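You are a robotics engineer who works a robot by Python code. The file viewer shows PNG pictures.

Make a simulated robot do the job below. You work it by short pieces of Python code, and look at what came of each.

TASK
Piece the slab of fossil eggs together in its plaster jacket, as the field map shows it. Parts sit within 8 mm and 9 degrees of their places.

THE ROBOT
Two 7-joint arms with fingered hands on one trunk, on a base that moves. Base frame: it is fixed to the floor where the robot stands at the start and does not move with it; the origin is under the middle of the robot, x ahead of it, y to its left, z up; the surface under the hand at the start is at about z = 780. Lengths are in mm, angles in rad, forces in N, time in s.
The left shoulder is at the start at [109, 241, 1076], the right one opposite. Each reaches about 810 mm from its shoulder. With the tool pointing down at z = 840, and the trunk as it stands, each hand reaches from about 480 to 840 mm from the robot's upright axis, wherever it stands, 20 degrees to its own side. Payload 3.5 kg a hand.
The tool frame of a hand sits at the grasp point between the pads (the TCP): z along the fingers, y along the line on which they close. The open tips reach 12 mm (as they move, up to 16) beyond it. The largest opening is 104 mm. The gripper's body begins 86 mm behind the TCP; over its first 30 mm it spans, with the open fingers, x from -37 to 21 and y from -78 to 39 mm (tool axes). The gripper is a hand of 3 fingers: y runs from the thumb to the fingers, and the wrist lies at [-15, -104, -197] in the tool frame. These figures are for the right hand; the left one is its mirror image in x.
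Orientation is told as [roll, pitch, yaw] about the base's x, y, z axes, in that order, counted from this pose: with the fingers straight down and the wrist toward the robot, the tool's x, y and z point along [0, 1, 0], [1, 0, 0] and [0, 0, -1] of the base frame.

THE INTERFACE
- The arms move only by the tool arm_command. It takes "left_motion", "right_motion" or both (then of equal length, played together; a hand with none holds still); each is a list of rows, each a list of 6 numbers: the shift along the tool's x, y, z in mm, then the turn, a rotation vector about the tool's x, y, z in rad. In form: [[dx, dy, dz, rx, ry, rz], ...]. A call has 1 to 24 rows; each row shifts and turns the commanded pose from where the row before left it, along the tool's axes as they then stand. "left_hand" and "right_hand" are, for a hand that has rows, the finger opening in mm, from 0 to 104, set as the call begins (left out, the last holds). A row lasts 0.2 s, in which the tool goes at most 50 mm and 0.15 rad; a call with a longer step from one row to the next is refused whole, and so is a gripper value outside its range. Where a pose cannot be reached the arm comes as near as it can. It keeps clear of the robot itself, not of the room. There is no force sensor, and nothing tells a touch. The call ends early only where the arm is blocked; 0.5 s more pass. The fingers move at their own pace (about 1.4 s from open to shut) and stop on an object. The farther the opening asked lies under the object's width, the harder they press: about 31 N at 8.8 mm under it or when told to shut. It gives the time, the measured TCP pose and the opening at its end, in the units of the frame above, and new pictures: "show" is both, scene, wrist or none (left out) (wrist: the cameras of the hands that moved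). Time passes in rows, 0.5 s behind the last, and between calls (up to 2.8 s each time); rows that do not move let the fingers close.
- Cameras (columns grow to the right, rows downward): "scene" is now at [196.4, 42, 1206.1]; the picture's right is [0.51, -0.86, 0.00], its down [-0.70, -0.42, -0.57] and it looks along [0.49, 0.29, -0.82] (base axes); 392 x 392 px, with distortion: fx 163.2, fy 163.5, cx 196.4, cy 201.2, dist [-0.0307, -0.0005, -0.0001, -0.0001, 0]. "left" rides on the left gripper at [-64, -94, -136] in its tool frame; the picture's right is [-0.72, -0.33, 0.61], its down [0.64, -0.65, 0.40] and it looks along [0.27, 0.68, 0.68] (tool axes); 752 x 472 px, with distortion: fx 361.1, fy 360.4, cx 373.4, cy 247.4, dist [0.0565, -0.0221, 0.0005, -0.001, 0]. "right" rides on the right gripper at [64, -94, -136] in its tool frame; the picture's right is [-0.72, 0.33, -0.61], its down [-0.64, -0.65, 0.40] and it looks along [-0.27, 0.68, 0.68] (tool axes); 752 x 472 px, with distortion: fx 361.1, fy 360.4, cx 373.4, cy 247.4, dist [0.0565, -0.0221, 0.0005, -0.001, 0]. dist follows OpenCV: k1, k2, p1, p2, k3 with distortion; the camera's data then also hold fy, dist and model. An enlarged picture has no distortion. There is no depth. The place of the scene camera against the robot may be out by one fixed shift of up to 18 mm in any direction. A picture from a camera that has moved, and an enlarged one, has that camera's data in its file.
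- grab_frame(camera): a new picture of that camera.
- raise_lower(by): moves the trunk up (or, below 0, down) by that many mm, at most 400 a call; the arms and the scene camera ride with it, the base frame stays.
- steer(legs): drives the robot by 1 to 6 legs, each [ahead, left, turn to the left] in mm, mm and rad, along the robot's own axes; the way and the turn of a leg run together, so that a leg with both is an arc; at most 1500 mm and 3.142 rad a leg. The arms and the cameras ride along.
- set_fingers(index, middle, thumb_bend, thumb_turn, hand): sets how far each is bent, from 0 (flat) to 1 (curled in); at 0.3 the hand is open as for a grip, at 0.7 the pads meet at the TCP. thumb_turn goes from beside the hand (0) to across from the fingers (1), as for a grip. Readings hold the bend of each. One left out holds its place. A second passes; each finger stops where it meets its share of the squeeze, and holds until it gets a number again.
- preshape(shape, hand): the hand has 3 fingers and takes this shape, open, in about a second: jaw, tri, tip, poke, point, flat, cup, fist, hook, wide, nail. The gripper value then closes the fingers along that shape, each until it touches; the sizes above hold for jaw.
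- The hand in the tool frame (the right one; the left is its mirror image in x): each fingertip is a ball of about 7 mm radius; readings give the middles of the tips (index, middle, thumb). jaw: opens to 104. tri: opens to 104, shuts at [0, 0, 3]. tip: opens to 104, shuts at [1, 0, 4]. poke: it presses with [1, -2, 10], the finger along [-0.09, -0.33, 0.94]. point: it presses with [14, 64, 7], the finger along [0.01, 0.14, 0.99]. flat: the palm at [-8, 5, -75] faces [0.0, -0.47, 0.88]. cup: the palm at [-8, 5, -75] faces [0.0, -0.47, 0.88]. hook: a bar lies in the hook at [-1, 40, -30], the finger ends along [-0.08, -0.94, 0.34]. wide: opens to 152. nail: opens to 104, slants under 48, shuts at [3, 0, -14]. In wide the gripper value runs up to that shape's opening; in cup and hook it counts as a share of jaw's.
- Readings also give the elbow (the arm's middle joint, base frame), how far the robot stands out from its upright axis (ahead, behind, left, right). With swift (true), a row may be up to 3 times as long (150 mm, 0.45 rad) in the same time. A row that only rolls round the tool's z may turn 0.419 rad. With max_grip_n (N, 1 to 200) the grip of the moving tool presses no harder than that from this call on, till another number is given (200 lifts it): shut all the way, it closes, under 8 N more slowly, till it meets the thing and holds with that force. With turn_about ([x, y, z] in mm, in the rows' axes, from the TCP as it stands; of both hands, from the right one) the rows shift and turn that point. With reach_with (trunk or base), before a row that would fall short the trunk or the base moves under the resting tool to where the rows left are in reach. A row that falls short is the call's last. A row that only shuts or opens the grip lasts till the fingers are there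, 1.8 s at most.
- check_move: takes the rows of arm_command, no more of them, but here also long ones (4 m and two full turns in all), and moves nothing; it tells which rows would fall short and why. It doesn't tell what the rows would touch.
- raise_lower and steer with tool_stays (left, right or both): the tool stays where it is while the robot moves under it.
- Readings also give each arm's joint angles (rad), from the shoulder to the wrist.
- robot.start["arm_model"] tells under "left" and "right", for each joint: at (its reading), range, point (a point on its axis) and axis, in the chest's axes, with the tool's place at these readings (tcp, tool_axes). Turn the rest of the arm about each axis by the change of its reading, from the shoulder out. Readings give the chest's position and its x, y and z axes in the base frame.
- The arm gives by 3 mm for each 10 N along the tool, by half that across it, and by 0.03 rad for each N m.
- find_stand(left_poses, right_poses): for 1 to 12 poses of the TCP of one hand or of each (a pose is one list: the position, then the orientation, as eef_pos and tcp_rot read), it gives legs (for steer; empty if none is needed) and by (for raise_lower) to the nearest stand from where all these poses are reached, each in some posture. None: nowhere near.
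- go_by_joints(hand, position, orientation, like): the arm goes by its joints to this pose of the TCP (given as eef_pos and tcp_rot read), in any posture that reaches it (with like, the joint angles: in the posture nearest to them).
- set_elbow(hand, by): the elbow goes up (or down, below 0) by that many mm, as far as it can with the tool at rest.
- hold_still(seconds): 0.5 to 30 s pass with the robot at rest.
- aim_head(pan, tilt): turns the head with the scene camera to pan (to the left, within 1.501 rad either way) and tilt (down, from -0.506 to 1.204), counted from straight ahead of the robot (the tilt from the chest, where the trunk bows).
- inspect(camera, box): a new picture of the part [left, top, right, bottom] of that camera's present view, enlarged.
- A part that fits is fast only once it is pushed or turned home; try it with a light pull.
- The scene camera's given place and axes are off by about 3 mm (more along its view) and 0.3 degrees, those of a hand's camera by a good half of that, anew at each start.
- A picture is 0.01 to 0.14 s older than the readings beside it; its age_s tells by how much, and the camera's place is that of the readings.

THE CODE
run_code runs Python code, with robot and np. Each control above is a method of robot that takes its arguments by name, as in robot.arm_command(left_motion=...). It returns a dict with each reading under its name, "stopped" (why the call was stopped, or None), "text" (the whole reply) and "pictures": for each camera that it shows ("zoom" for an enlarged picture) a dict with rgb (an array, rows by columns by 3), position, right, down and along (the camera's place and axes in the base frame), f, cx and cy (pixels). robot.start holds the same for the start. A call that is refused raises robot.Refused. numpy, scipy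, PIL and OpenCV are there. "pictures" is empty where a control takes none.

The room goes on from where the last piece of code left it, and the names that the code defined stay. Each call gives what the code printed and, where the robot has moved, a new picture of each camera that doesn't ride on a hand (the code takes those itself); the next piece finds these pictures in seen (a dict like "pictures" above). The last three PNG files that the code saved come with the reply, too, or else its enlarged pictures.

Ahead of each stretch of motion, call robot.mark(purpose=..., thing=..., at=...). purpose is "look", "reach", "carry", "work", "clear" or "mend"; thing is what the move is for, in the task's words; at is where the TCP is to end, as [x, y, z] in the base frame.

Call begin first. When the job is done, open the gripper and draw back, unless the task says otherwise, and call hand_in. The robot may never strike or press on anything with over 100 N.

Request:
begin()

```text
The code runs in /workdir/runs/start0.
time_s: 0.0
left_eef_pos: [366.7, 432.3, 1029.4]
left_tcp_rot: [0.001, 0.0, 0.0]
left_grip_width: 103.5
left_shape: jaw
left_bend: [0.3, 0.3, 0.3, 0.97]
left_fingertips: [[-5.5, 58.0, 2.7], [11.0, 58.7, 4.4], [-0.1, -59.5, 1.1]]
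left_joint angles: [0.236, 1.237, 0.955, 2.265, 1.531, -1.939, 0.442]
left_elbow: [122.7, 534.6, 1000.4]
right_eef_pos: [472.5, 6.2, 1093.1]
right_tcp_rot: [-0.001, -0.001, 0.001]
right_grip_width: 103.7
right_shape: jaw
right_bend: [0.3, 0.3, 0.3, 0.97]
right_fingertips: [[5.7, 58.3, 3.1], [-11.0, 58.5, 4.1], [-0.4, -59.4, 1.8]]
right_joint angles: [2.138, 0.169, -1.159, 1.789, -1.836, 1.972, -1.644]
right_elbow: [394.0, -265.0, 1181.9]
trunk travel left (down, up): [-175.0, 579.0]
robot x, y, heading: [-1.0, 0.9, -0.002]
stands out: [549.0, 240.0, 601.0, 326.0]
chest position: [88.9, 1.0, 1080.9]
chest axes: [[0.9685, 0.0, -0.2489], [0.0, 1.0, 0.0], [0.2489, 0.0, 0.9685]]
head pan, tilt: [0.534, 0.96]
at 0 s; pictures: scene
```

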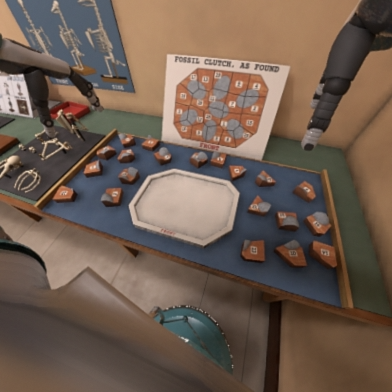

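```python
from PIL import Image
import json
print({k:(v if k not in('pictures','text') else None) for k,v in robot.start.items()})
s=robot.start['pictures']['scene']
print({k:v for k,v in s.items() if k!='rgb'})
r=robot.inspect(camera='scene',box=[155,45,295,185])
z=r['pictures']['zoom']; print({k:v for k,v in z.items() if k!='rgb'}, z['rgb'].shape)
Image.fromarray(z['rgb']).save('map.png')
r=robot.inspect(camera='scene',box=[40,110,200,270])
Image.fromarray(r['pictures']['zoom']['rgb']).save('l.png')
r=robot.inspect(camera='scene',box=[190,130,350,290])
Image.fromarray(r['pictures']['zoom']['rgb']).save('r.png')
```

```text
{'stopped': None, 'text': None, 'time_s': 0.0, 'left_eef_pos': [366.7, 432.3, 1029.4], 'left_tcp_rot': [0.001, 0.0, 0.0], 'left_grip_width': 103.5, 'left_shape': 'jaw', 'left_bend': [0.3, 0.3, 0.3, 0.97], 'left_fingertips': [[-5.5, 58.0, 2.7], [11.0, 58.7, 4.4], [-0.1, -59.5, 1.1]], 'left_joint angles': [0.236, 1.237, 0.955, 2.265, 1.531, -1.939, 0.442], 'left_elbow': [122.7, 534.6, 1000.4], 'right_eef_pos': [472.5, 6.2, 1093.1], 'right_tcp_rot': [-0.001, -0.001, 0.001], 'right_grip_width': 103.7, 'right_shape': 'jaw', 'right_bend': [0.3, 0.3, 0.3, 0.97], 'right_fingertips': [[5.7, 58.3, 3.1], [-11.0, 58.5, 4.1], [-0.4, -59.4, 1.8]], 'right_joint angles': [2.138, 0.169, -1.159, 1.789, -1.836, 1.972, -1.644], 'right_elbow': [394.0, -265.0, 1181.9], 'trunk travel left (down, up)': [-175.0, 579.0], 'robot x, y, heading': [-1.0, 0.9, -0.002], 'stands out': [549.0, 240.0, 601.0, 326.0], 'chest position': [88.9, 1.0, 1080.9], 'chest axes': [[0.9685, 0.0, -0.2489], [0.0, 1.0, 0.0], [0.2489, 0.0, 0.9685]], 'head pan, tilt': [0.534, 0.96], 'pictures': None, 'arm_model': {'left': {'at': [0.23492, 1.23709, 0.95487, 2.26474, 1.53135, -1.93854, 0.44139], 'range':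 [[-1.15192, 2.96706], [-0.40143, 2.56563], [-2.56563, 2.56563], [0.03491, 2.51327], [-2.86234, 2.86234], [-2.00713, 2.00713], [-3.00197, 3.00197]], 'point': [[20.0, 173.5, 0.0], [20.0, 240.5, 0.0], [26.9, 326.0, -28.8], [54.0, 533.2, -70.7], [84.5, 523.4, 17.3], [131.0, 447.9, 184.6], [173.9, 447.9, 150.3]], 'axis': [[0.0, -1.0, 0.0], [0.9725, 0.0, 0.2328], [-0.0762, -0.9448, 0.3186], [0.9209, -0.1893, -0.3409], [-0.2452, 0.3987, -0.8837], [-0.2666, -0.9041, -0.3339], [-0.7816, 0.0001, 0.6238]], 'slides': [False, False, False, False, False, False, False], 'tcp': [281.2, 432.8, 19.5], 'tool_axes': [[0.0001, 1.0, 0.0], [0.9685, -0.0001, 0.2488], [0.2488, 0.0, -0.9685]]}, 'right': {'at': [2.13733, 0.16982, -1.1582, 1.78949, -1.83574, 1.97205, -1.64445], 'range': [[-1.15192, 2.96706], [-0.40143, 2.56563], [-2.56563, 2.56563], [0.03491, 2.51327], [-2.86234, 2.86234], [-2.00713, 2.00713], [-3.00197, 3.00197]], 'point': [[20.0, -173.5, 0.0], [20.0, -240.5, 0.0], [95.3, -255.8, 47.9], [268.4, -265.5, 171.7], [267.8, -182.9, 215.5], [218.0, -9.1, 271.7], [261.0, -9.1, 237.4]], 'axis': [[0.0, -1.0, 0.0], [0.5367, 0.0, -0.8438], [0.8316, -0.169, 0.529], [-0.5489, -0.3952, 0.7366], [-0.263, 0.9181, 0.2966], [-0.6221, 0.0736, -0.7795], [0.7816, 0.0, -0.6238]], 'slides': [False, False, False, False, False, False, False], 'tcp': [368.2, 6.0, 106.6], 'tool_axes': [[0.0, 1.0, 0.0], [0.9685, 0.0, 0.2488], [0.2488, 0.0, -0.9685]]}}}
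{'position': array([ 196.4,   42. , 1206.1]), 'right': array([ 0.5095, -0.8605,  0.    ]), 'down': array([-0.7048, -0.4173, -0.5736]), 'along': array([ 0.4936,  0.2922, -0.8191]), 'f': 163.2, 'cx': 196.4, 'cy': 201.2, 'fy': 163.5, 'dist': array([-0.0307, -0.0005, -0.0001, -0.0001,  0.    ]), 'model': 'radial', 'age_s': 0.028}
{'position': array([ 196.4,   42. , 1206.1]), 'right': array([ 0.5095, -0.8605,  0.    ]), 'down': array([-0.7048, -0.4173, -0.5736]), 'along': array([ 0.4936,  0.2922, -0.8191]), 'f': 435.7, 'cx': 115.3, 'cy': 435.1, 'age_s': 0.028} (392, 392, 3)
at 0 s; pictures: map.png, l.png, r.png
```

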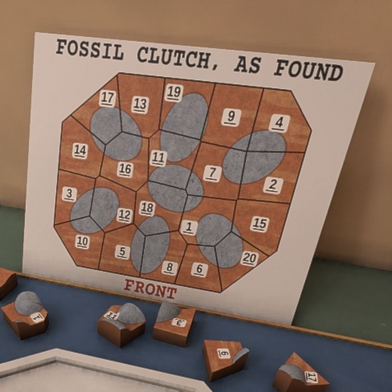

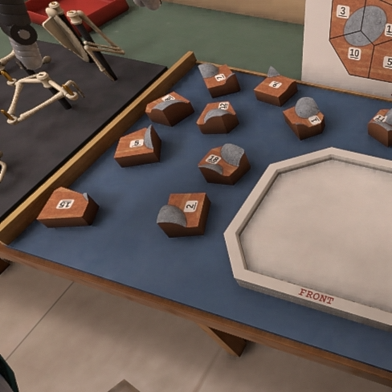

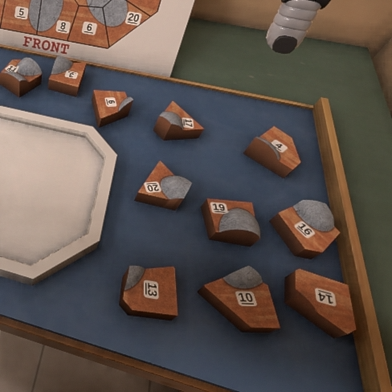

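```python
import cv2, time, pickle
def proj(cam,P):
    P=np.asarray(P,float); d=P-cam['position']
    x=d@cam['right']; y=d@cam['down']; z=d@cam['along']
    x=x/z; y=y/z
    if 'dist' in cam and cam['dist'] is not None:
        k1,k2,p1,p2,k3=cam['dist']; r2=x*x+y*y
        rad=1+k1*r2+k2*r2*r2+k3*r2**3
        x,y=x*rad+2*p1*x*y+p2*(r2+2*x*x), y*rad+p1*(r2+2*y*y)+2*p2*x*y
    return np.stack([cam['cx']+cam['f']*x, cam['cy']+cam.get('fy',cam['f'])*y],-1), z
def ray(cam,uv):
    uv=np.asarray(uv,float)
    x=(uv[...,0]-cam['cx'])/cam['f']; y=(uv[...,1]-cam['cy'])/cam.get('fy',cam['f'])
    if 'dist' in cam and cam['dist'] is not None:
        k1,k2,p1,p2,k3=cam['dist']; x0,y0=x,y
        for _ in range(20):
            r2=x*x+y*y; rad=1+k1*r2+k2*r2*r2+k3*r2**3
            x,y=(x0-(2*p1*x*y+p2*(r2+2*x*x)))/rad,(y0-(p1*(r2+2*y*y)+2*p2*x*y))/rad
    return x[...,None]*cam['right']+y[...,None]*cam['down']+cam['along']
def onz(cam,uv,z):
    d=ray(cam,uv); t=(z-cam['position'][2])/d[...,2]
    return cam['position']+d*t[...,None]
def tiles(camera,x0,y0,x1,y1,w=65,h=None,step=None):
    h=h or w; T=[]
    sx=w-6; sy=h-6
    ys=list(range(y0,y1-h,sy))+[y1-h]; xs=list(range(x0,x1-w,sx))+[x1-w]
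    for y in ys:
        for x in xs:
            T.append(robot.inspect(camera=camera,box=[x,y,x+w,y+h])['pictures']['zoom'])
    return T
def render(T,P):
    out=np.zeros(P.shape[:2]+(3,),np.float32); W=np.zeros(P.shape[:2],np.float32)
    for c in T:
        uv,z=proj(c,P); H,Wd=c['rgb'].shape[:2]
        m=np.minimum(np.minimum(uv[...,0],Wd-1-uv[...,0]),np.minimum(uv[...,1],H-1-uv[...,1]))
        w=(np.clip(m-1,0,20)*(z>0)).astype(np.float32)
        if w.max()<=0: continue
        im=cv2.remap(c['rgb'],uv[...,0].astype(np.float32),uv[...,1].astype(np.float32),cv2.INTER_LINEAR)
        out+=im*w[...,None]; W+=w
    return (out/np.maximum(W,1e-6)[...,None]).astype(np.uint8)
def ortho(T,z,xr,yr,s=2):
    # picture: up=+x, left=+y
    xs=xr[1]-np.arange(int((xr[1]-xr[0])*s))/s; ys=yr[1]-np.arange(int((yr[1]-yr[0])*s))/s
    X,Y=np.meshgrid(xs,ys,indexing='ij')
    return render(T,np.stack([X,Y,np.full_like(X,z)],-1))
t=time.time()
T0=tiles('scene',30,45,360,315)
print(len(T0),time.time()-t, T0[0]['f'])
pickle.dump(T0,open('T0.pkl','wb'))
o=ortho(T0,780,(150,850),(-350,750),1.4)
Image.fromarray(o).save('o.png')
```

```text
30 12.68780255317688 847.8
at 0 s; pictures: o.png
```

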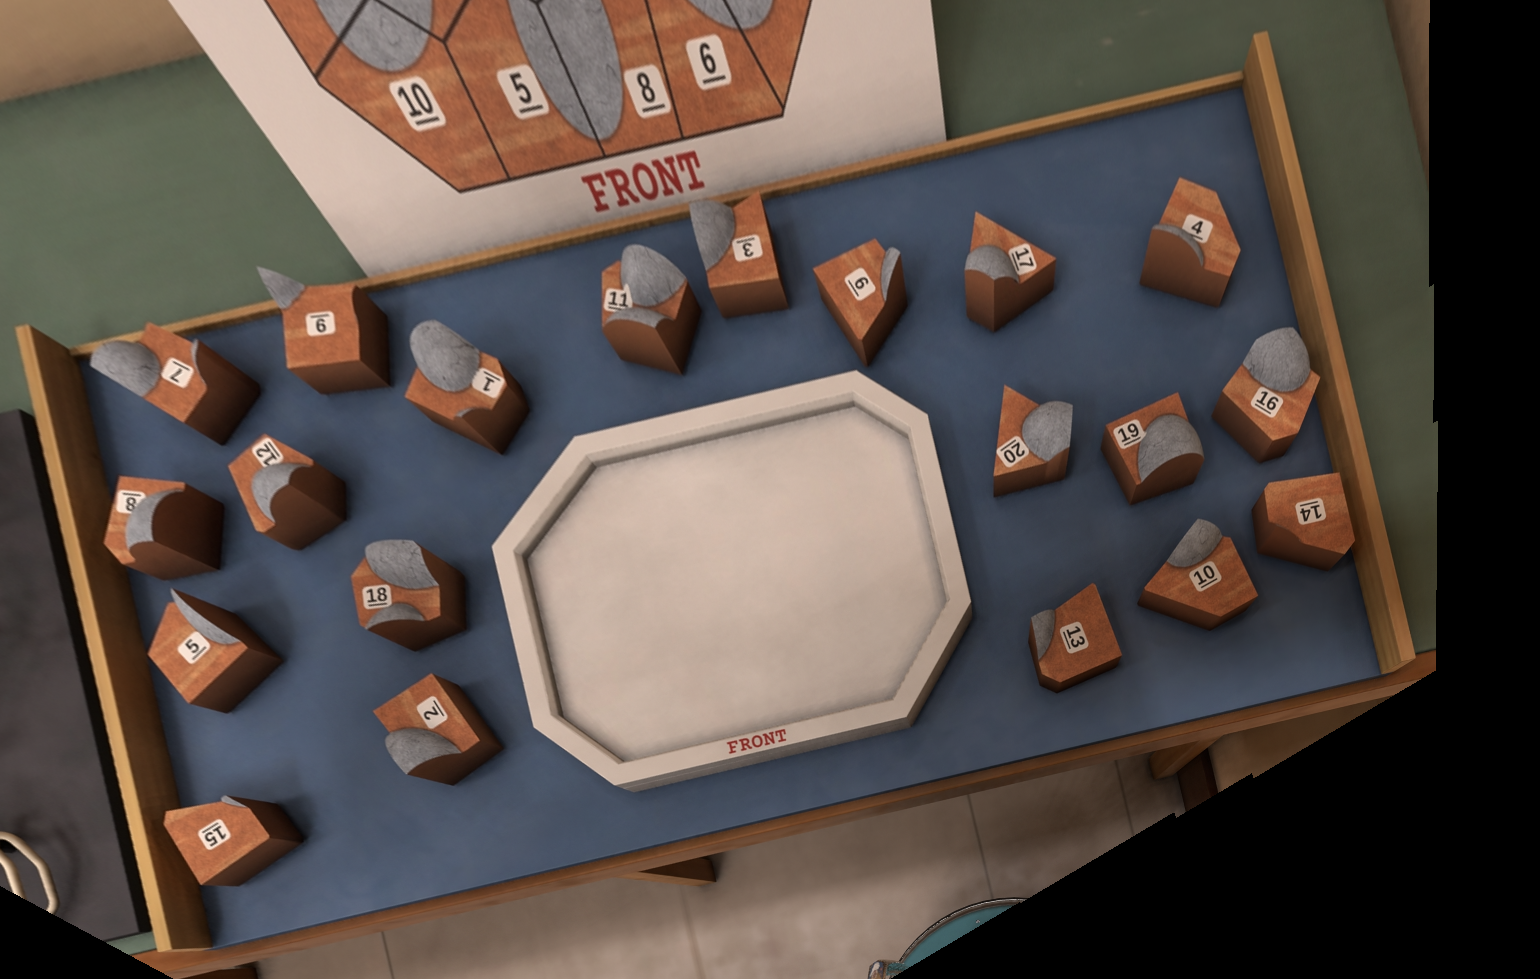

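```python
def vcam(c,f,cx,cy): 
    d={k:c[k] for k in('position','right','down','along')}; d.update(f=f,cx=cx,cy=cy); return d
def vview(T,cam,W,H):
    u,v=np.meshgrid(np.arange(W),np.arange(H)); P=cam['position']+ray(cam,np.stack([u,v],-1))*100
    return render(T,P)
def lookat(pos,tgt,f,W,H,up=(0,0,1)):
    a=np.array(tgt,float)-pos; a/=np.linalg.norm(a); r=np.cross(a,up); r/=np.linalg.norm(r); d=np.cross(a,r)
    return dict(position=pos,right=r,down=d,along=a,f=f,cx=W/2,cy=H/2)
C0=T0[0]['position']
mc=lookat(C0,C0+ray(s,[226,108]),2000,1400,1200)
mim=vview(T0,mc,1400,1200); Image.fromarray(mim).save('m.png')
```

```text
at 0 s; pictures: m.png
```

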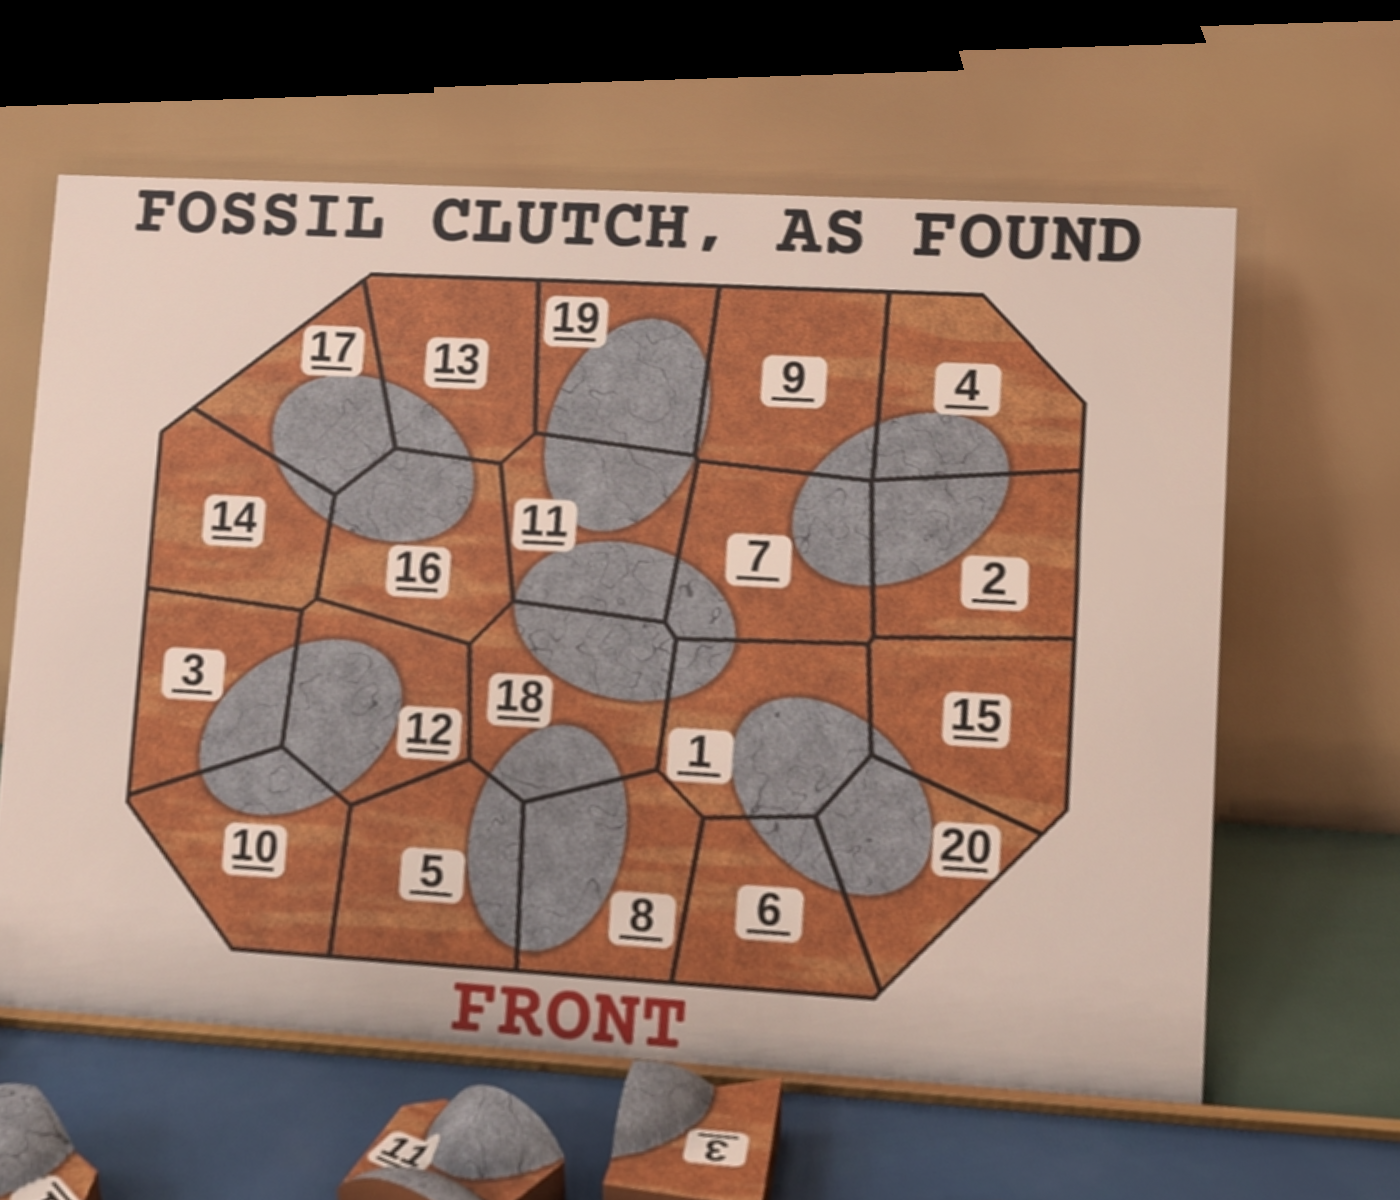

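```python
def vdir(cam,lines):
    N=[np.cross(ray(cam,a),ray(cam,b)) for a,b in lines]; N=np.array([n/np.linalg.norm(n) for n in N])
    return np.linalg.svd(N)[2][-1], np.linalg.svd(N)[1]
h,sv=vdir(mc,[((59,175),(1237,209)),((371,274),(984,295)),((232,949),(876,998))]); print(h,sv)
v,sv=vdir(mc,[((161,432),(128,801)),((1085,404),(1067,810)),((1237,209),(1203,1100)),((59,175),(0,790))]); print(v,sv, h@v)
if h[1]>0:h=-h
if v[2]<0:v=-v
print(np.degrees(np.arctan2(h[0],-h[1])))
h[2]=0;h/=np.linalg.norm(h); v-=h*(h@v); v/=np.linalg.norm(v); n=np.cross(h,v)
d0=ray(mc,[610,630]); P0=C0+d0/np.linalg.norm(d0)*600
def mapP(u,w): return P0+u[...,None]*h+w[...,None]*v
S=4
U,Wv=np.meshgrid((np.arange(1400)-700)/S,(600-np.arange(1200))/S)
mr=render(T0,mapP(U,Wv)); Image.fromarray(mr).save('mr.png')
```

```text
[ 0.22881486 -0.97346852  0.00167431] [1.70558263e+00 3.01641965e-01 6.03314144e-05]
[-0.49185816 -0.11883464 -0.86252761] [1.93156856e+00 5.18693092e-01 6.25647643e-04] 0.0016931829455609515
13.22732654492313
at 0 s; pictures: mr.png
```

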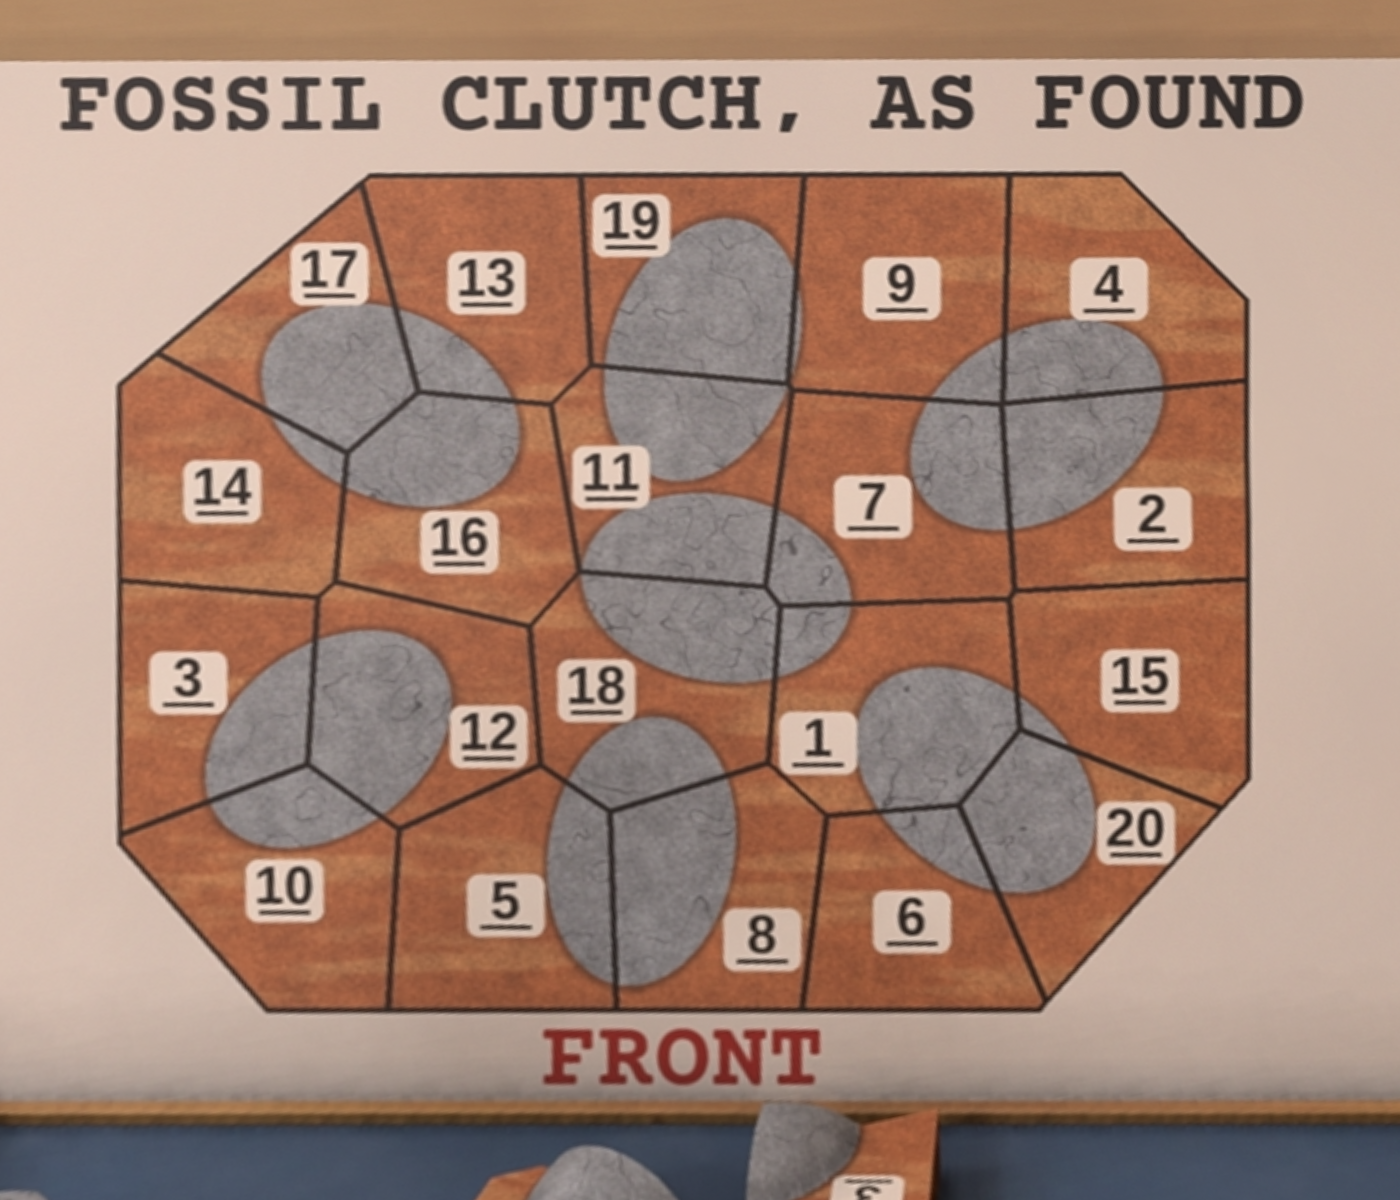

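```python
L0=robot.grab_frame(camera='left')['pictures']['left']; R0=robot.grab_frame(camera='right')['pictures']['right']
for c in (L0,R0): print({k:v for k,v in c.items() if k!='rgb'})
Image.fromarray(L0['rgb']).save('L.png'); Image.fromarray(R0['rgb']).save('R.png')
```

```text
{'position': array([ 272.6,  369.5, 1166. ]), 'right': array([-0.3243, -0.7205, -0.613 ]), 'down': array([-0.6534,  0.6393, -0.4055]), 'along': array([ 0.684 ,  0.269 , -0.6781]), 'f': 361.1, 'cx': 373.4, 'cy': 247.4, 'fy': 360.4, 'dist': array([ 0.0565, -0.0221,  0.0005, -0.001 ,  0.    ]), 'model': 'radial', 'age_s': 0.023}
{'position': array([ 378. ,   70.4, 1228.4]), 'right': array([ 0.3265, -0.7192,  0.6133]), 'down': array([-0.6519, -0.6412, -0.405 ]), 'along': array([ 0.6845, -0.2676, -0.6781]), 'f': 361.1, 'cx': 373.4, 'cy': 247.4, 'fy': 360.4, 'dist': array([ 0.0565, -0.0221,  0.0005, -0.001 ,  0.    ]), 'model': 'radial', 'age_s': 0.032}
at 0 s; pictures: L.png, R.png
```

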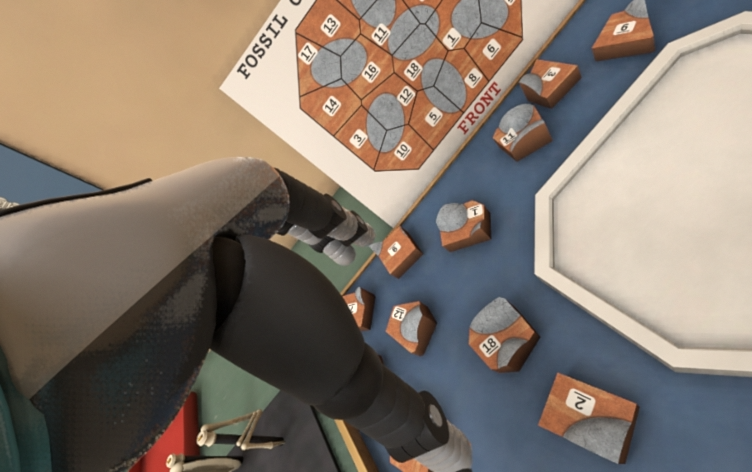

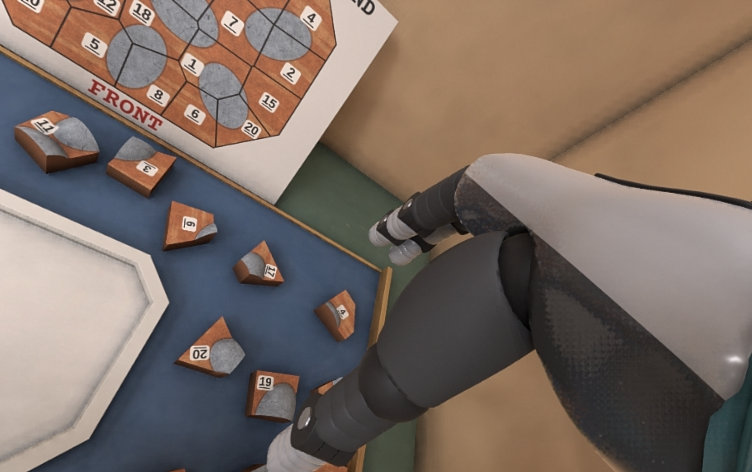

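```python
TL0=tiles('left',200,0,752,472,w=188,h=118)
TR0=tiles('right',0,0,420,472,w=188,h=118)
print(len(TL0),TL0[0]['rgb'].shape,TL0[0]['f'])
pickle.dump((TL0,TR0),open('T0w.pkl','wb'))
Image.fromarray(ortho(TL0,780,(150,850),(-350,750),1.4)).save('oL.png')
Image.fromarray(ortho(TR0,780,(150,850),(-350,750),1.4)).save('oR.png')
```

```text
15 (472, 752, 3) 1468.9
at 0 s; pictures: oL.png, oR.png
```

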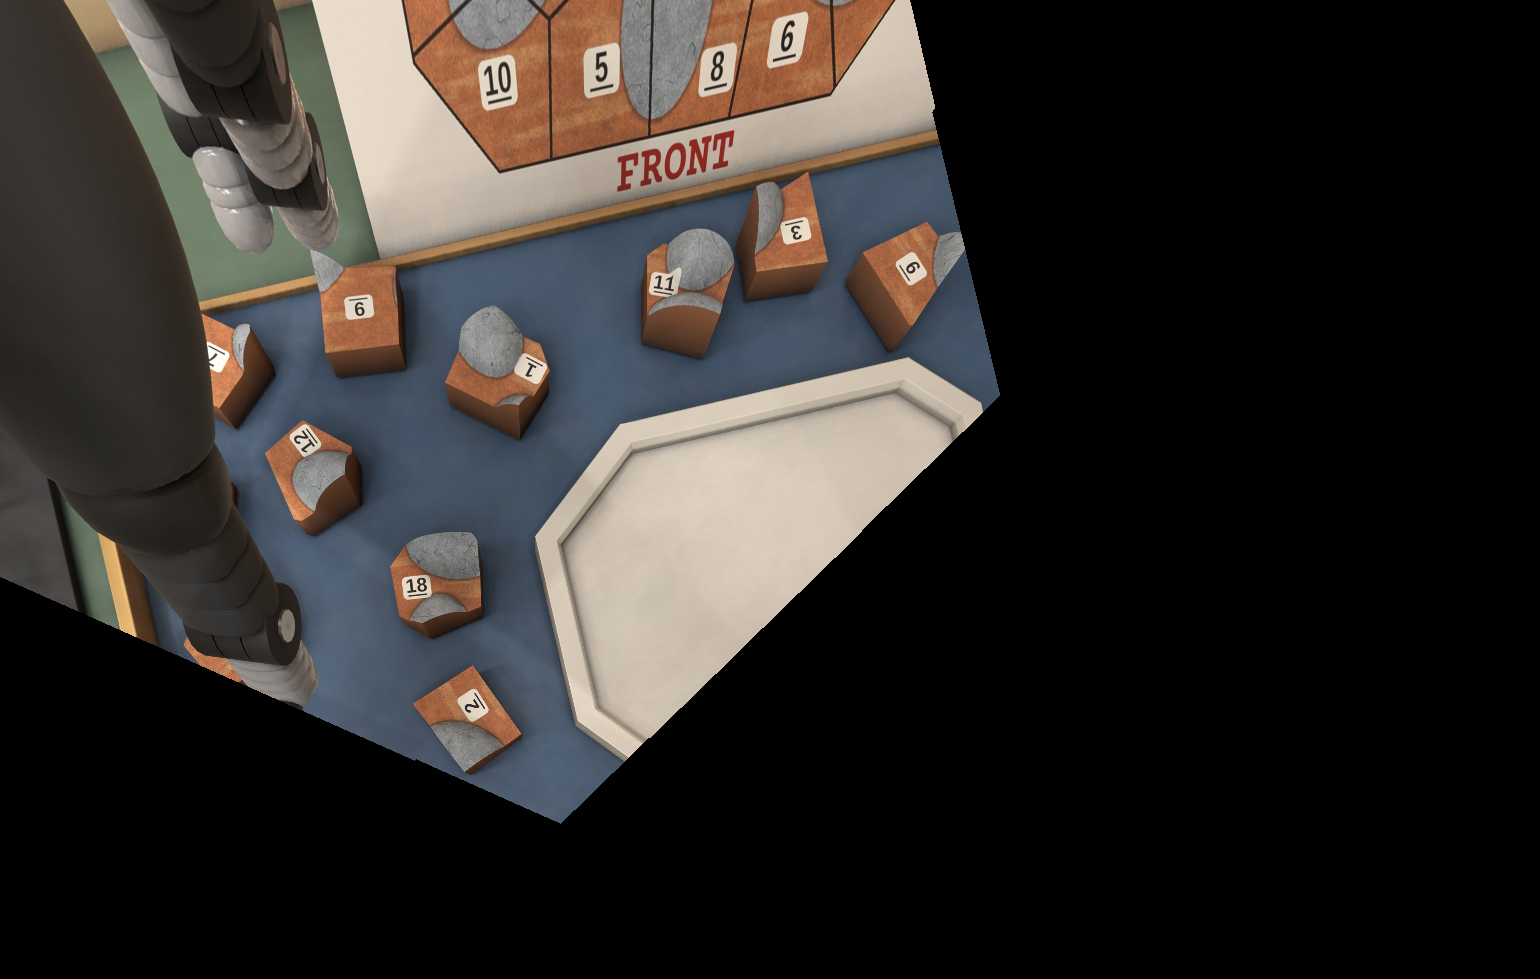

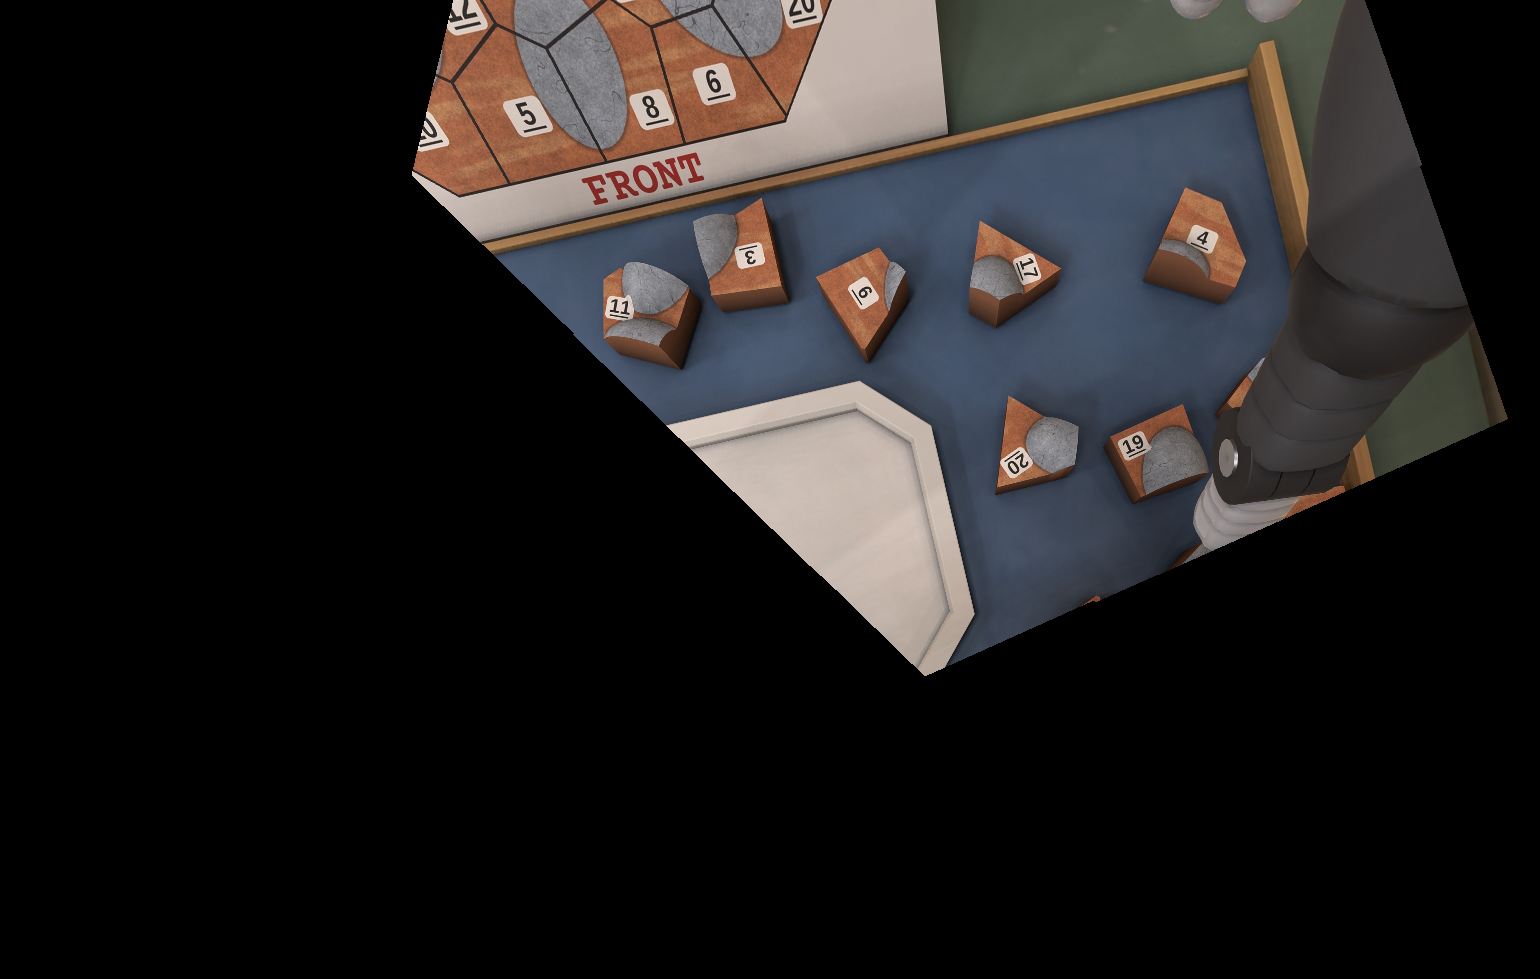

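```python
from scipy.optimize import least_squares
from scipy.spatial.transform import Rotation as Rot
def opx(p): return np.array([850-p[1]/1.4,750-p[0]/1.4,780.])
labS={11:(618,298),3:(746,248),6:(860,285),17:(1022,258),4:(1197,227),20:(1013,451),19:(1129,432),9:(320,323),1:(488,383),12:(267,451),18:(376,595),2:(432,711),7:(177,372),8:(130,500),5:(194,648),15:(213,834),16:(1267,401),14:(1311,511),10:(1205,575),13:(1074,637)}
labL={11:(664,283),3:(796,231),6:(911,268),9:(359,307),1:(530,369),12:(305,438),18:(416,586),2:(473,704)}
labR={11:(620,308),3:(750,256),6:(863,293),17:(1027,268),4:(1202,238),20:(1017,462),19:(1134,444)}
def patch(T,P,e1,e2,half,S=6):
    n=int(half*S); g=np.arange(-n,n+1)/S
    A,B=np.meshgrid(g,g)
    return render(T,P+A[...,None]*e1+B[...,None]*e2)
def gray(im): return cv2.cvtColor(im,cv2.COLOR_RGB2GRAY).astype(np.float32)
def subpk(R):
    _,mx,_,(x,y)=cv2.minMaxLoc(R)
    dx=dy=0
    if 0<x<R.shape[1]-1: dx=0.5*(R[y,x-1]-R[y,x+1])/(R[y,x-1]-2*R[y,x]+R[y,x+1]+1e-12)
    if 0<y<R.shape[0]-1: dy=0.5*(R[y-1,x]-R[y+1,x])/(R[y-1,x]-2*R[y,x]+R[y+1,x]+1e-12)
    return x+dx-(R.shape[1]-1)/2,y+dy-(R.shape[0]-1)/2,mx
def match(Ta,Pa,Tb,Pb,e1,e2,half,search,S=6):
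    a=gray(patch(Ta,Pa,e1,e2,half,S)); b=gray(patch(Tb,Pb,e1,e2,half+search,S))
    dx,dy,mx=subpk(cv2.matchTemplate(b,a,cv2.TM_CCOEFF_NORMED))
    return Pb+e1*dx/S+e2*dy/S,mx
E1=np.array([0,-1.,0]);E2=np.array([-1.,0,0])
obs=[] # (point key, cam, direction)
def unit(a): return a/np.linalg.norm(a)
CP={'S':T0[0]['position'],'L':TL0[0]['position'],'R':TR0[0]['position']}
for k in labS:
    if k in labL or k in labR: obs.append((('p',k),'S',unit(opx(labS[k])-CP['S'])))
    for nm,lab,T in(('L',labL,TL0),('R',labR,TR0)):
        if k in lab:
            Q,mx=match(T0,opx(labS[k]),T,opx(lab[k]),E1,E2,7,4); print(k,nm,round(mx,2),end='; ')
            if mx>0.7: obs.append((('p',k),nm,unit(Q-CP[nm])))
print(P0,v,n)
# approximate real map plane: through the foot of the board
mrL=render(TL0,mapP(U,Wv)); mrR=render(TR0,mapP(U,Wv))
Image.fromarray(np.hstack([mrL[::2,::2],mrR[::2,::2]])).save('a.png')
```

```text
11 L 0.91; 11 R 0.91; 3 L 0.93; 3 R 0.91; 6 L 0.96; 6 R 0.95; 17 R 0.95; 4 R 0.94; 20 R 0.95; 19 R 0.96; 9 L 0.92; 1 L 0.94; 12 L 0.92; 18 L 0.93; 2 L 0.96; [692.76990883 258.14954008 947.45682895] [0.49257845 0.11578111 0.86253186] [-0.83964879 -0.19736038  0.50600276]
at 0 s; pictures: a.png
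```

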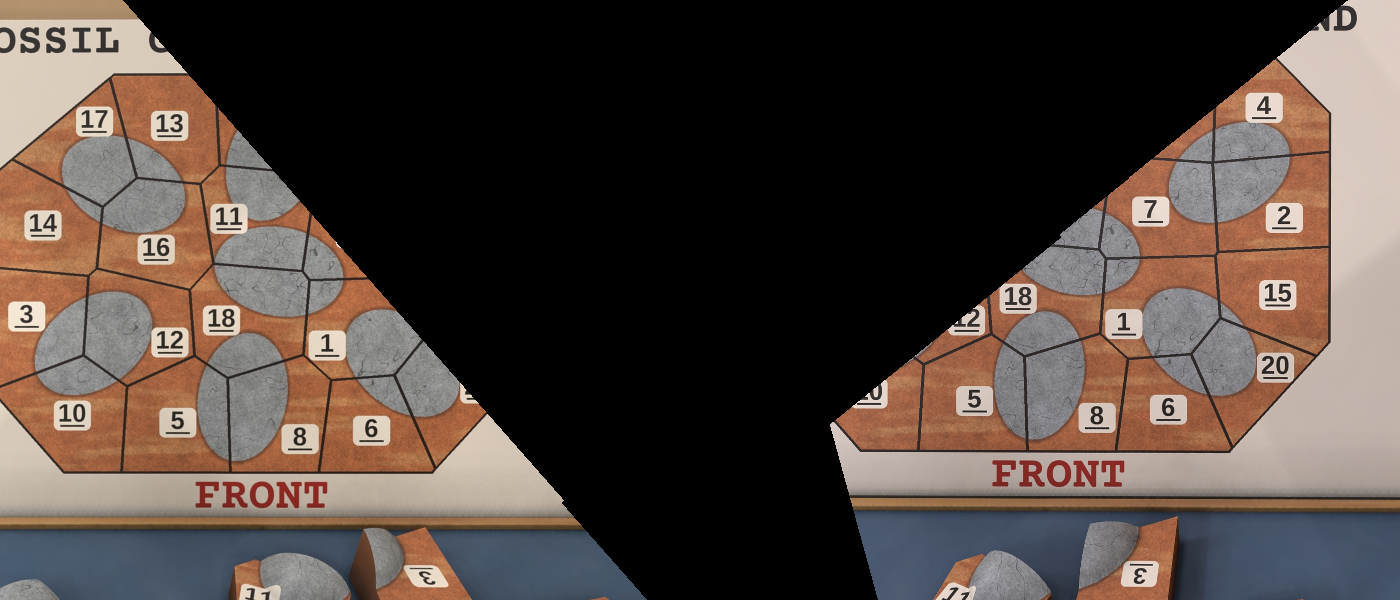

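```python
mlab={17:(329,274),13:(486,283),19:(631,225),9:(902,289),4:(1109,289),14:(222,491),16:(459,542),11:(611,477),7:(873,507),2:(1153,519),3:(188,683),12:(489,737),18:(596,691),1:(819,743),15:(1140,681),20:(1136,833),10:(285,890),5:(506,905),8:(762,940),6:(912,922)}
mL={17:(94,121),13:(169,125),14:(42,225),16:(156,249),11:(229,219),3:(26,316),12:(170,342),18:(221,320),1:(327,345),10:(72,415),5:(178,423),8:(300,439),6:(371,431)}
mR={4:(564,108),7:(450,211),2:(584,217),18:(317,298),1:(423,323),15:(577,295),20:(575,367),5:(274,401),8:(397,418),6:(468,409)}
def mpx(p): return P0+h*(p[0]-700)/4+v*(600-p[1])/4
obs=[o for o in obs if o[0][0]=='p']
for k in mlab:
    if k in mL or k in mR: obs.append((('m',k),'S',unit(mpx(mlab[k])-CP['S'])))
    for nm,lab,T in(('L',mL,TL0),('R',mR,TR0)):
        if k in lab:
            Q,mx=match(T0,mpx(mlab[k]),T,mpx(2*np.array(lab[k])),h,-v,10,4); print(k,nm,round(mx,2),end='; ')
            if mx>0.7: obs.append((('m',k),nm,unit(Q-CP[nm])))
keys=sorted(set(o[0] for o in obs)); ki={k:i for i,k in enumerate(keys)}
def tri(rs):
    A=sum(np.eye(3)-np.outer(d,d) for p,d in rs); b=sum((np.eye(3)-np.outer(d,d))@p for p,d in rs); return np.linalg.solve(A,b)
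X0=np.array([tri([(CP[c],d) for kk,c,d in obs if kk==k]) for k in keys])
ci={'S':0,'L':1,'R':2}
def res(x):
    cams=x[:18].reshape(3,6); zt=x[18]; X=x[19:].reshape(-1,3); r=[]
    for k,c,d in obs:
        q=cams[ci[c]]; dd=Rot.from_rotvec(q[3:]/1000).apply(d); e=unit(X[ki[k]]-CP[c]-q[:3])
        r+=list(np.cross(dd,e)/0.0003)
    for k in keys:
        if k[0]=='p': r.append((X[ki[k]][2]-zt)/0.2)
    r+=list(cams[0,:3]/10)+list(cams[0,3:]/4)+list(cams[1:,:3].ravel()/1.5)+list(cams[1:,3:].ravel()/3)
    return np.array(r)
sol=least_squares(res,np.r_[np.zeros(18),800,X0.ravel()])
print('\n',sol.cost,len(sol.fun)); print(sol.x[:18].reshape(3,6).round(2),sol.x[18])
cov=np.linalg.inv(sol.jac.T@sol.jac); print(np.sqrt(np.diag(cov))[:19].round(2))
X=sol.x[19:].reshape(-1,3)
for k in keys: print(k,X[ki[k]].round(1))
```

```text
17 L 0.88; 13 L 0.9; 4 R 0.92; 14 L 0.9; 16 L 0.89; 11 L 0.91; 7 R 0.89; 2 R 0.9; 3 L 0.91; 12 L 0.9; 18 L 0.89; 18 R 0.83; 1 L 0.91; 1 R 0.9; 15 R 0.88; 20 R 0.86; 10 L 0.9; 5 L 0.89; 5 R 0.89; 8 L 0.91; 8 R 0.9; 6 L 0.91; 6 R 0.89; 
 4.448746874573774 234
[[ 6.09 -0.5   2.45  1.52 -3.12 -2.79]
 [-0.4   0.06  0.62  1.29  2.58  0.65]
 [ 0.27 -0.05 -0.68 -1.9  -0.36  0.44]] 818.2259865490107
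[1.5  1.73 1.24 1.15 1.44 1.91 1.18 1.46 1.17 1.37 1.92 1.98 1.18 1.44
 1.17 1.42 2.   1.95 3.  ]
('m', 1) [754.4 247.9 882.6]
('m', 2) [806.6 162.9 937.4]
('m', 3) [722.5 424.1 897.3]
('m', 4) [835.9 182.3 993.7]
('m', 5) [712.1 329.2 842.8]
('m', 6) [735.7 216.6 838.6]
('m', 7) [790.1 240.3 940.5]
('m', 8) [723.6 257.4 834.2]
('m', 10) [700.  390.7 846.5]
('m', 11) [777.7 313.7 947.8]
('m', 12) [734.1 339.2 884.1]
('m', 13) [796.7 354.5 995.3]
('m', 14) [751.3 420.8 944.3]
('m', 15) [783.2 161.3 897.8]
('m', 16) [759.3 353.8 931.7]
('m', 17) [787.9 398.1 997.5]
('m', 18) [747.4 311.2 895.2]
('m', 20) [762.5 157.8 860.2]
('p', 1) [554.2 371.7 818.2]
('p', 2) [338.6 408.6 818.2]
('p', 3) [642.6 202.  818.2]
('p', 4) [654.9 -94.2 818.2]
('p', 6) [617.6 127.1 818.2]
('p', 9) [594.2 482.2 818.2]
('p', 11) [609.8 286.1 818.2]
('p', 12) [509.8 516.9 818.3]
('p', 17) [634.9  20.7 818.2]
('p', 18) [414.9 445.4 818.2]
('p', 19) [520.1 -49.2 818.3]
('p', 20) [508.1  27.  818.2]
at 0 s; pictures: none, as the robot has not moved
```

```python
corr={c:sol.x[:18].reshape(3,6)[i].copy() for c,i in ci.items()}
def fixcam(c,q):
    R=Rot.from_rotvec(q[3:]/1000); d=dict(c); d['position']=c['position']+q[:3]
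    for k in('right','down','along'): d[k]=R.apply(c[k])
    return d
S0=[fixcam(c,corr['S']) for c in T0]; LL0=[fixcam(c,corr['L']) for c in TL0]; RR0=[fixcam(c,corr['R']) for c in TR0]
# map plane
M=np.array([X[ki[k]] for k in keys if k[0]=='m']); mp=np.array([mlab[k[1]] for k in keys if k[0]=='m'],float)
A=np.linalg.lstsq(np.c_[mp,np.ones(len(mp))],M,rcond=None)[0]; print(A, np.linalg.norm(A[:2],axis=1), np.degrees(np.arctan2(A[0,0],-A[0,1])))
TH=np.arctan2(A[0,0],-A[0,1]); ZT=818.2
# table frame: a = to the right along the table, b = away from the robot
def setframe(th):
    global EA,EB
    EA=np.array([np.sin(th),-np.cos(th),0]); EB=np.array([np.cos(th),np.sin(th),0])
setframe(TH); O=np.array([440.,220,0])
def W(a,b,z): 
    a=np.asarray(a,float);b=np.asarray(b,float); return O+a[...,None]*EA+b[...,None]*EB+np.array([0,0,1.])*np.asarray(z,float)[...,None]
def AB(P): P=np.asarray(P,float)-O; return np.stack([P@EA,P@EB],-1)
def orth(T,z,ar,br,s=2,grid=0):
    a=ar[0]+np.arange(int((ar[1]-ar[0])*s))/s; b=br[1]-np.arange(int((br[1]-br[0])*s))/s
    A_,B_=np.meshgrid(a,b); im=render(T,W(A_,B_,z))
    if grid:
        for x in range(int(np.ceil(ar[0]/grid))*grid,int(ar[1]),grid):
            px=int(round((x-ar[0])*s)); cv2.line(im,(px,0),(px,8),(255,255,0),1); cv2.putText(im,str(x),(px+2,20),0,0.4,(255,255,0),1)
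        for y in range(int(np.ceil(br[0]/grid))*grid,int(br[1]),grid):
            py=int(round((br[1]-y)*s)); cv2.line(im,(0,py),(8,py),(255,255,0),1); cv2.putText(im,str(y),(10,py+4),0,0.4,(255,255,0),1)
    return im
def save(im,n='a.png'): Image.fromarray(im).save(n)
save(orth(S0,ZT,(-450,450),(-220,260),2,50))
```

```text
[[ 6.38068147e-02 -2.76061243e-01 -9.05784440e-05]
 [-1.38092330e-01 -3.16362987e-02 -2.45163747e-01]
 [ 8.04777941e+02  4.97556912e+02  1.06472574e+03]] [0.28333924 0.28315298] 13.0143942616981
at 0 s; pictures: a.png
```

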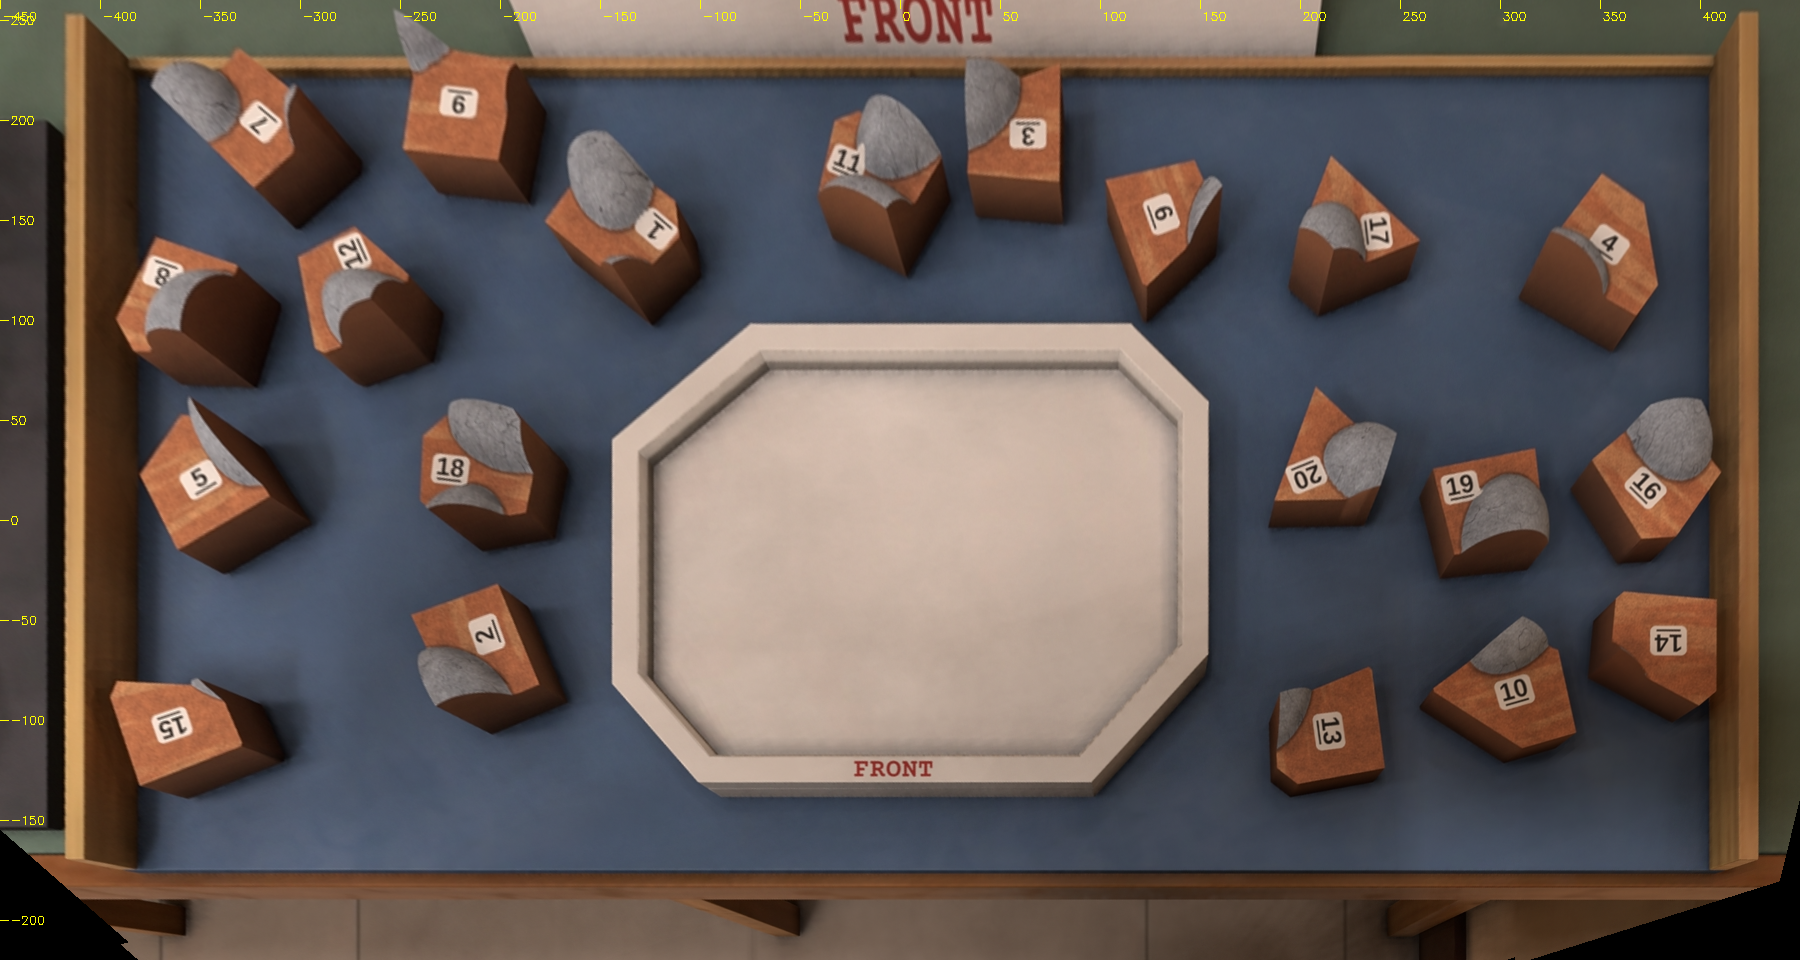

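```python
V=dict(A=(370,175),B=(1122,174.5),C=(1247,298),D=(1249,779),E=(1040,1010),F=(267,1009.5),G=(120,843),H=(119,385),
a1=(362,182),a2=(581,175),a3=(805,175),a4=(1010,175),r1=(1247,380),r2=(1248,579),r3=(1222,808),r4=(1046,1003),b1=(803,1010),b2=(617,1010),b3=(388,1009.5),l1=(120,834),l2=(120,580),l3=(158,353),
p1=(418,392),p2=(347,452),p3=(552,404),p4=(591,365),p5=(789,384),p5b=(792,390),p6=(1003,404),p7=(335,582),p8=(318,597),p9=(530,626),p10=(580,572),p11=(766,586),p12=(780,605),p13=(1010,598),p14=(1015,591),p15=(308,765),p16=(400,828),p17=(541,766),p18=(610,811),p19=(768,764),p20=(828,816),p21=(960,805),p22=(1020,730))
cells={17:'a1 p1 p2 l3',13:'a1 A a2 p4 p3 p1',19:'a2 a3 p5 p4',9:'a3 a4 p6 p5b p5',4:'a4 B C r1 p6',14:'l3 p2 p7 p8 l2 H',16:'p2 p1 p3 p10 p9 p7',11:'p3 p4 p5 p5b p11 p10',7:'p5b p6 p14 p13 p12 p11',2:'p6 r1 r2 p14',3:'l2 p8 p15 l1',12:'p8 p7 p9 p17 p16 p15',18:'p9 p10 p11 p12 p19 p18 p17',1:'p12 p13 p22 p21 p20 p19',15:'p14 r2 D r3 p22 p13',20:'p22 r3 r4 p21',10:'l1 p15 p16 b3 F G',5:'p16 p17 p18 b2 b3',8:'p18 p19 p20 b1 b2',6:'p20 p21 r4 E b1'}
cpx={k:np.array([V[n] for n in c.split()],float) for k,c in cells.items()}
# eggs on the map
hsv=cv2.cvtColor(cv2.GaussianBlur(mr,(0,0),1.5),cv2.COLOR_RGB2HSV)
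slab=np.zeros(mr.shape[:2],np.uint8); cv2.fillPoly(slab,[np.array([V[n] for n in 'ABCDEFGH']).astype(np.int32)],1)
egg=((hsv[...,1]<60)&(hsv[...,2]<175)&(slab>0)).astype(np.uint8)
for k,p in mlab.items(): cv2.rectangle(egg,(p[0]-40,p[1]-33),(p[0]+40,p[1]+33),0,-1)
egg=cv2.morphologyEx(cv2.morphologyEx(egg,cv2.MORPH_CLOSE,np.ones((5,5))),cv2.MORPH_OPEN,cv2.getStructuringElement(2,(21,21)))
cs,_=cv2.findContours(egg,cv2.RETR_EXTERNAL,cv2.CHAIN_APPROX_NONE); print(len(cs),[len(c) for c in cs])
im=mr.copy(); cv2.drawContours(im,cs,-1,(0,255,0),1)
for k in cpx: cv2.polylines(im,[np.round(cpx[k]*16).astype(np.int32)],True,(0,255,255),1,cv2.LINE_AA,4)
save(im)
```

```text
7 [648, 645, 642, 655, 644, 648, 684]
at 0 s; pictures: a.png
```

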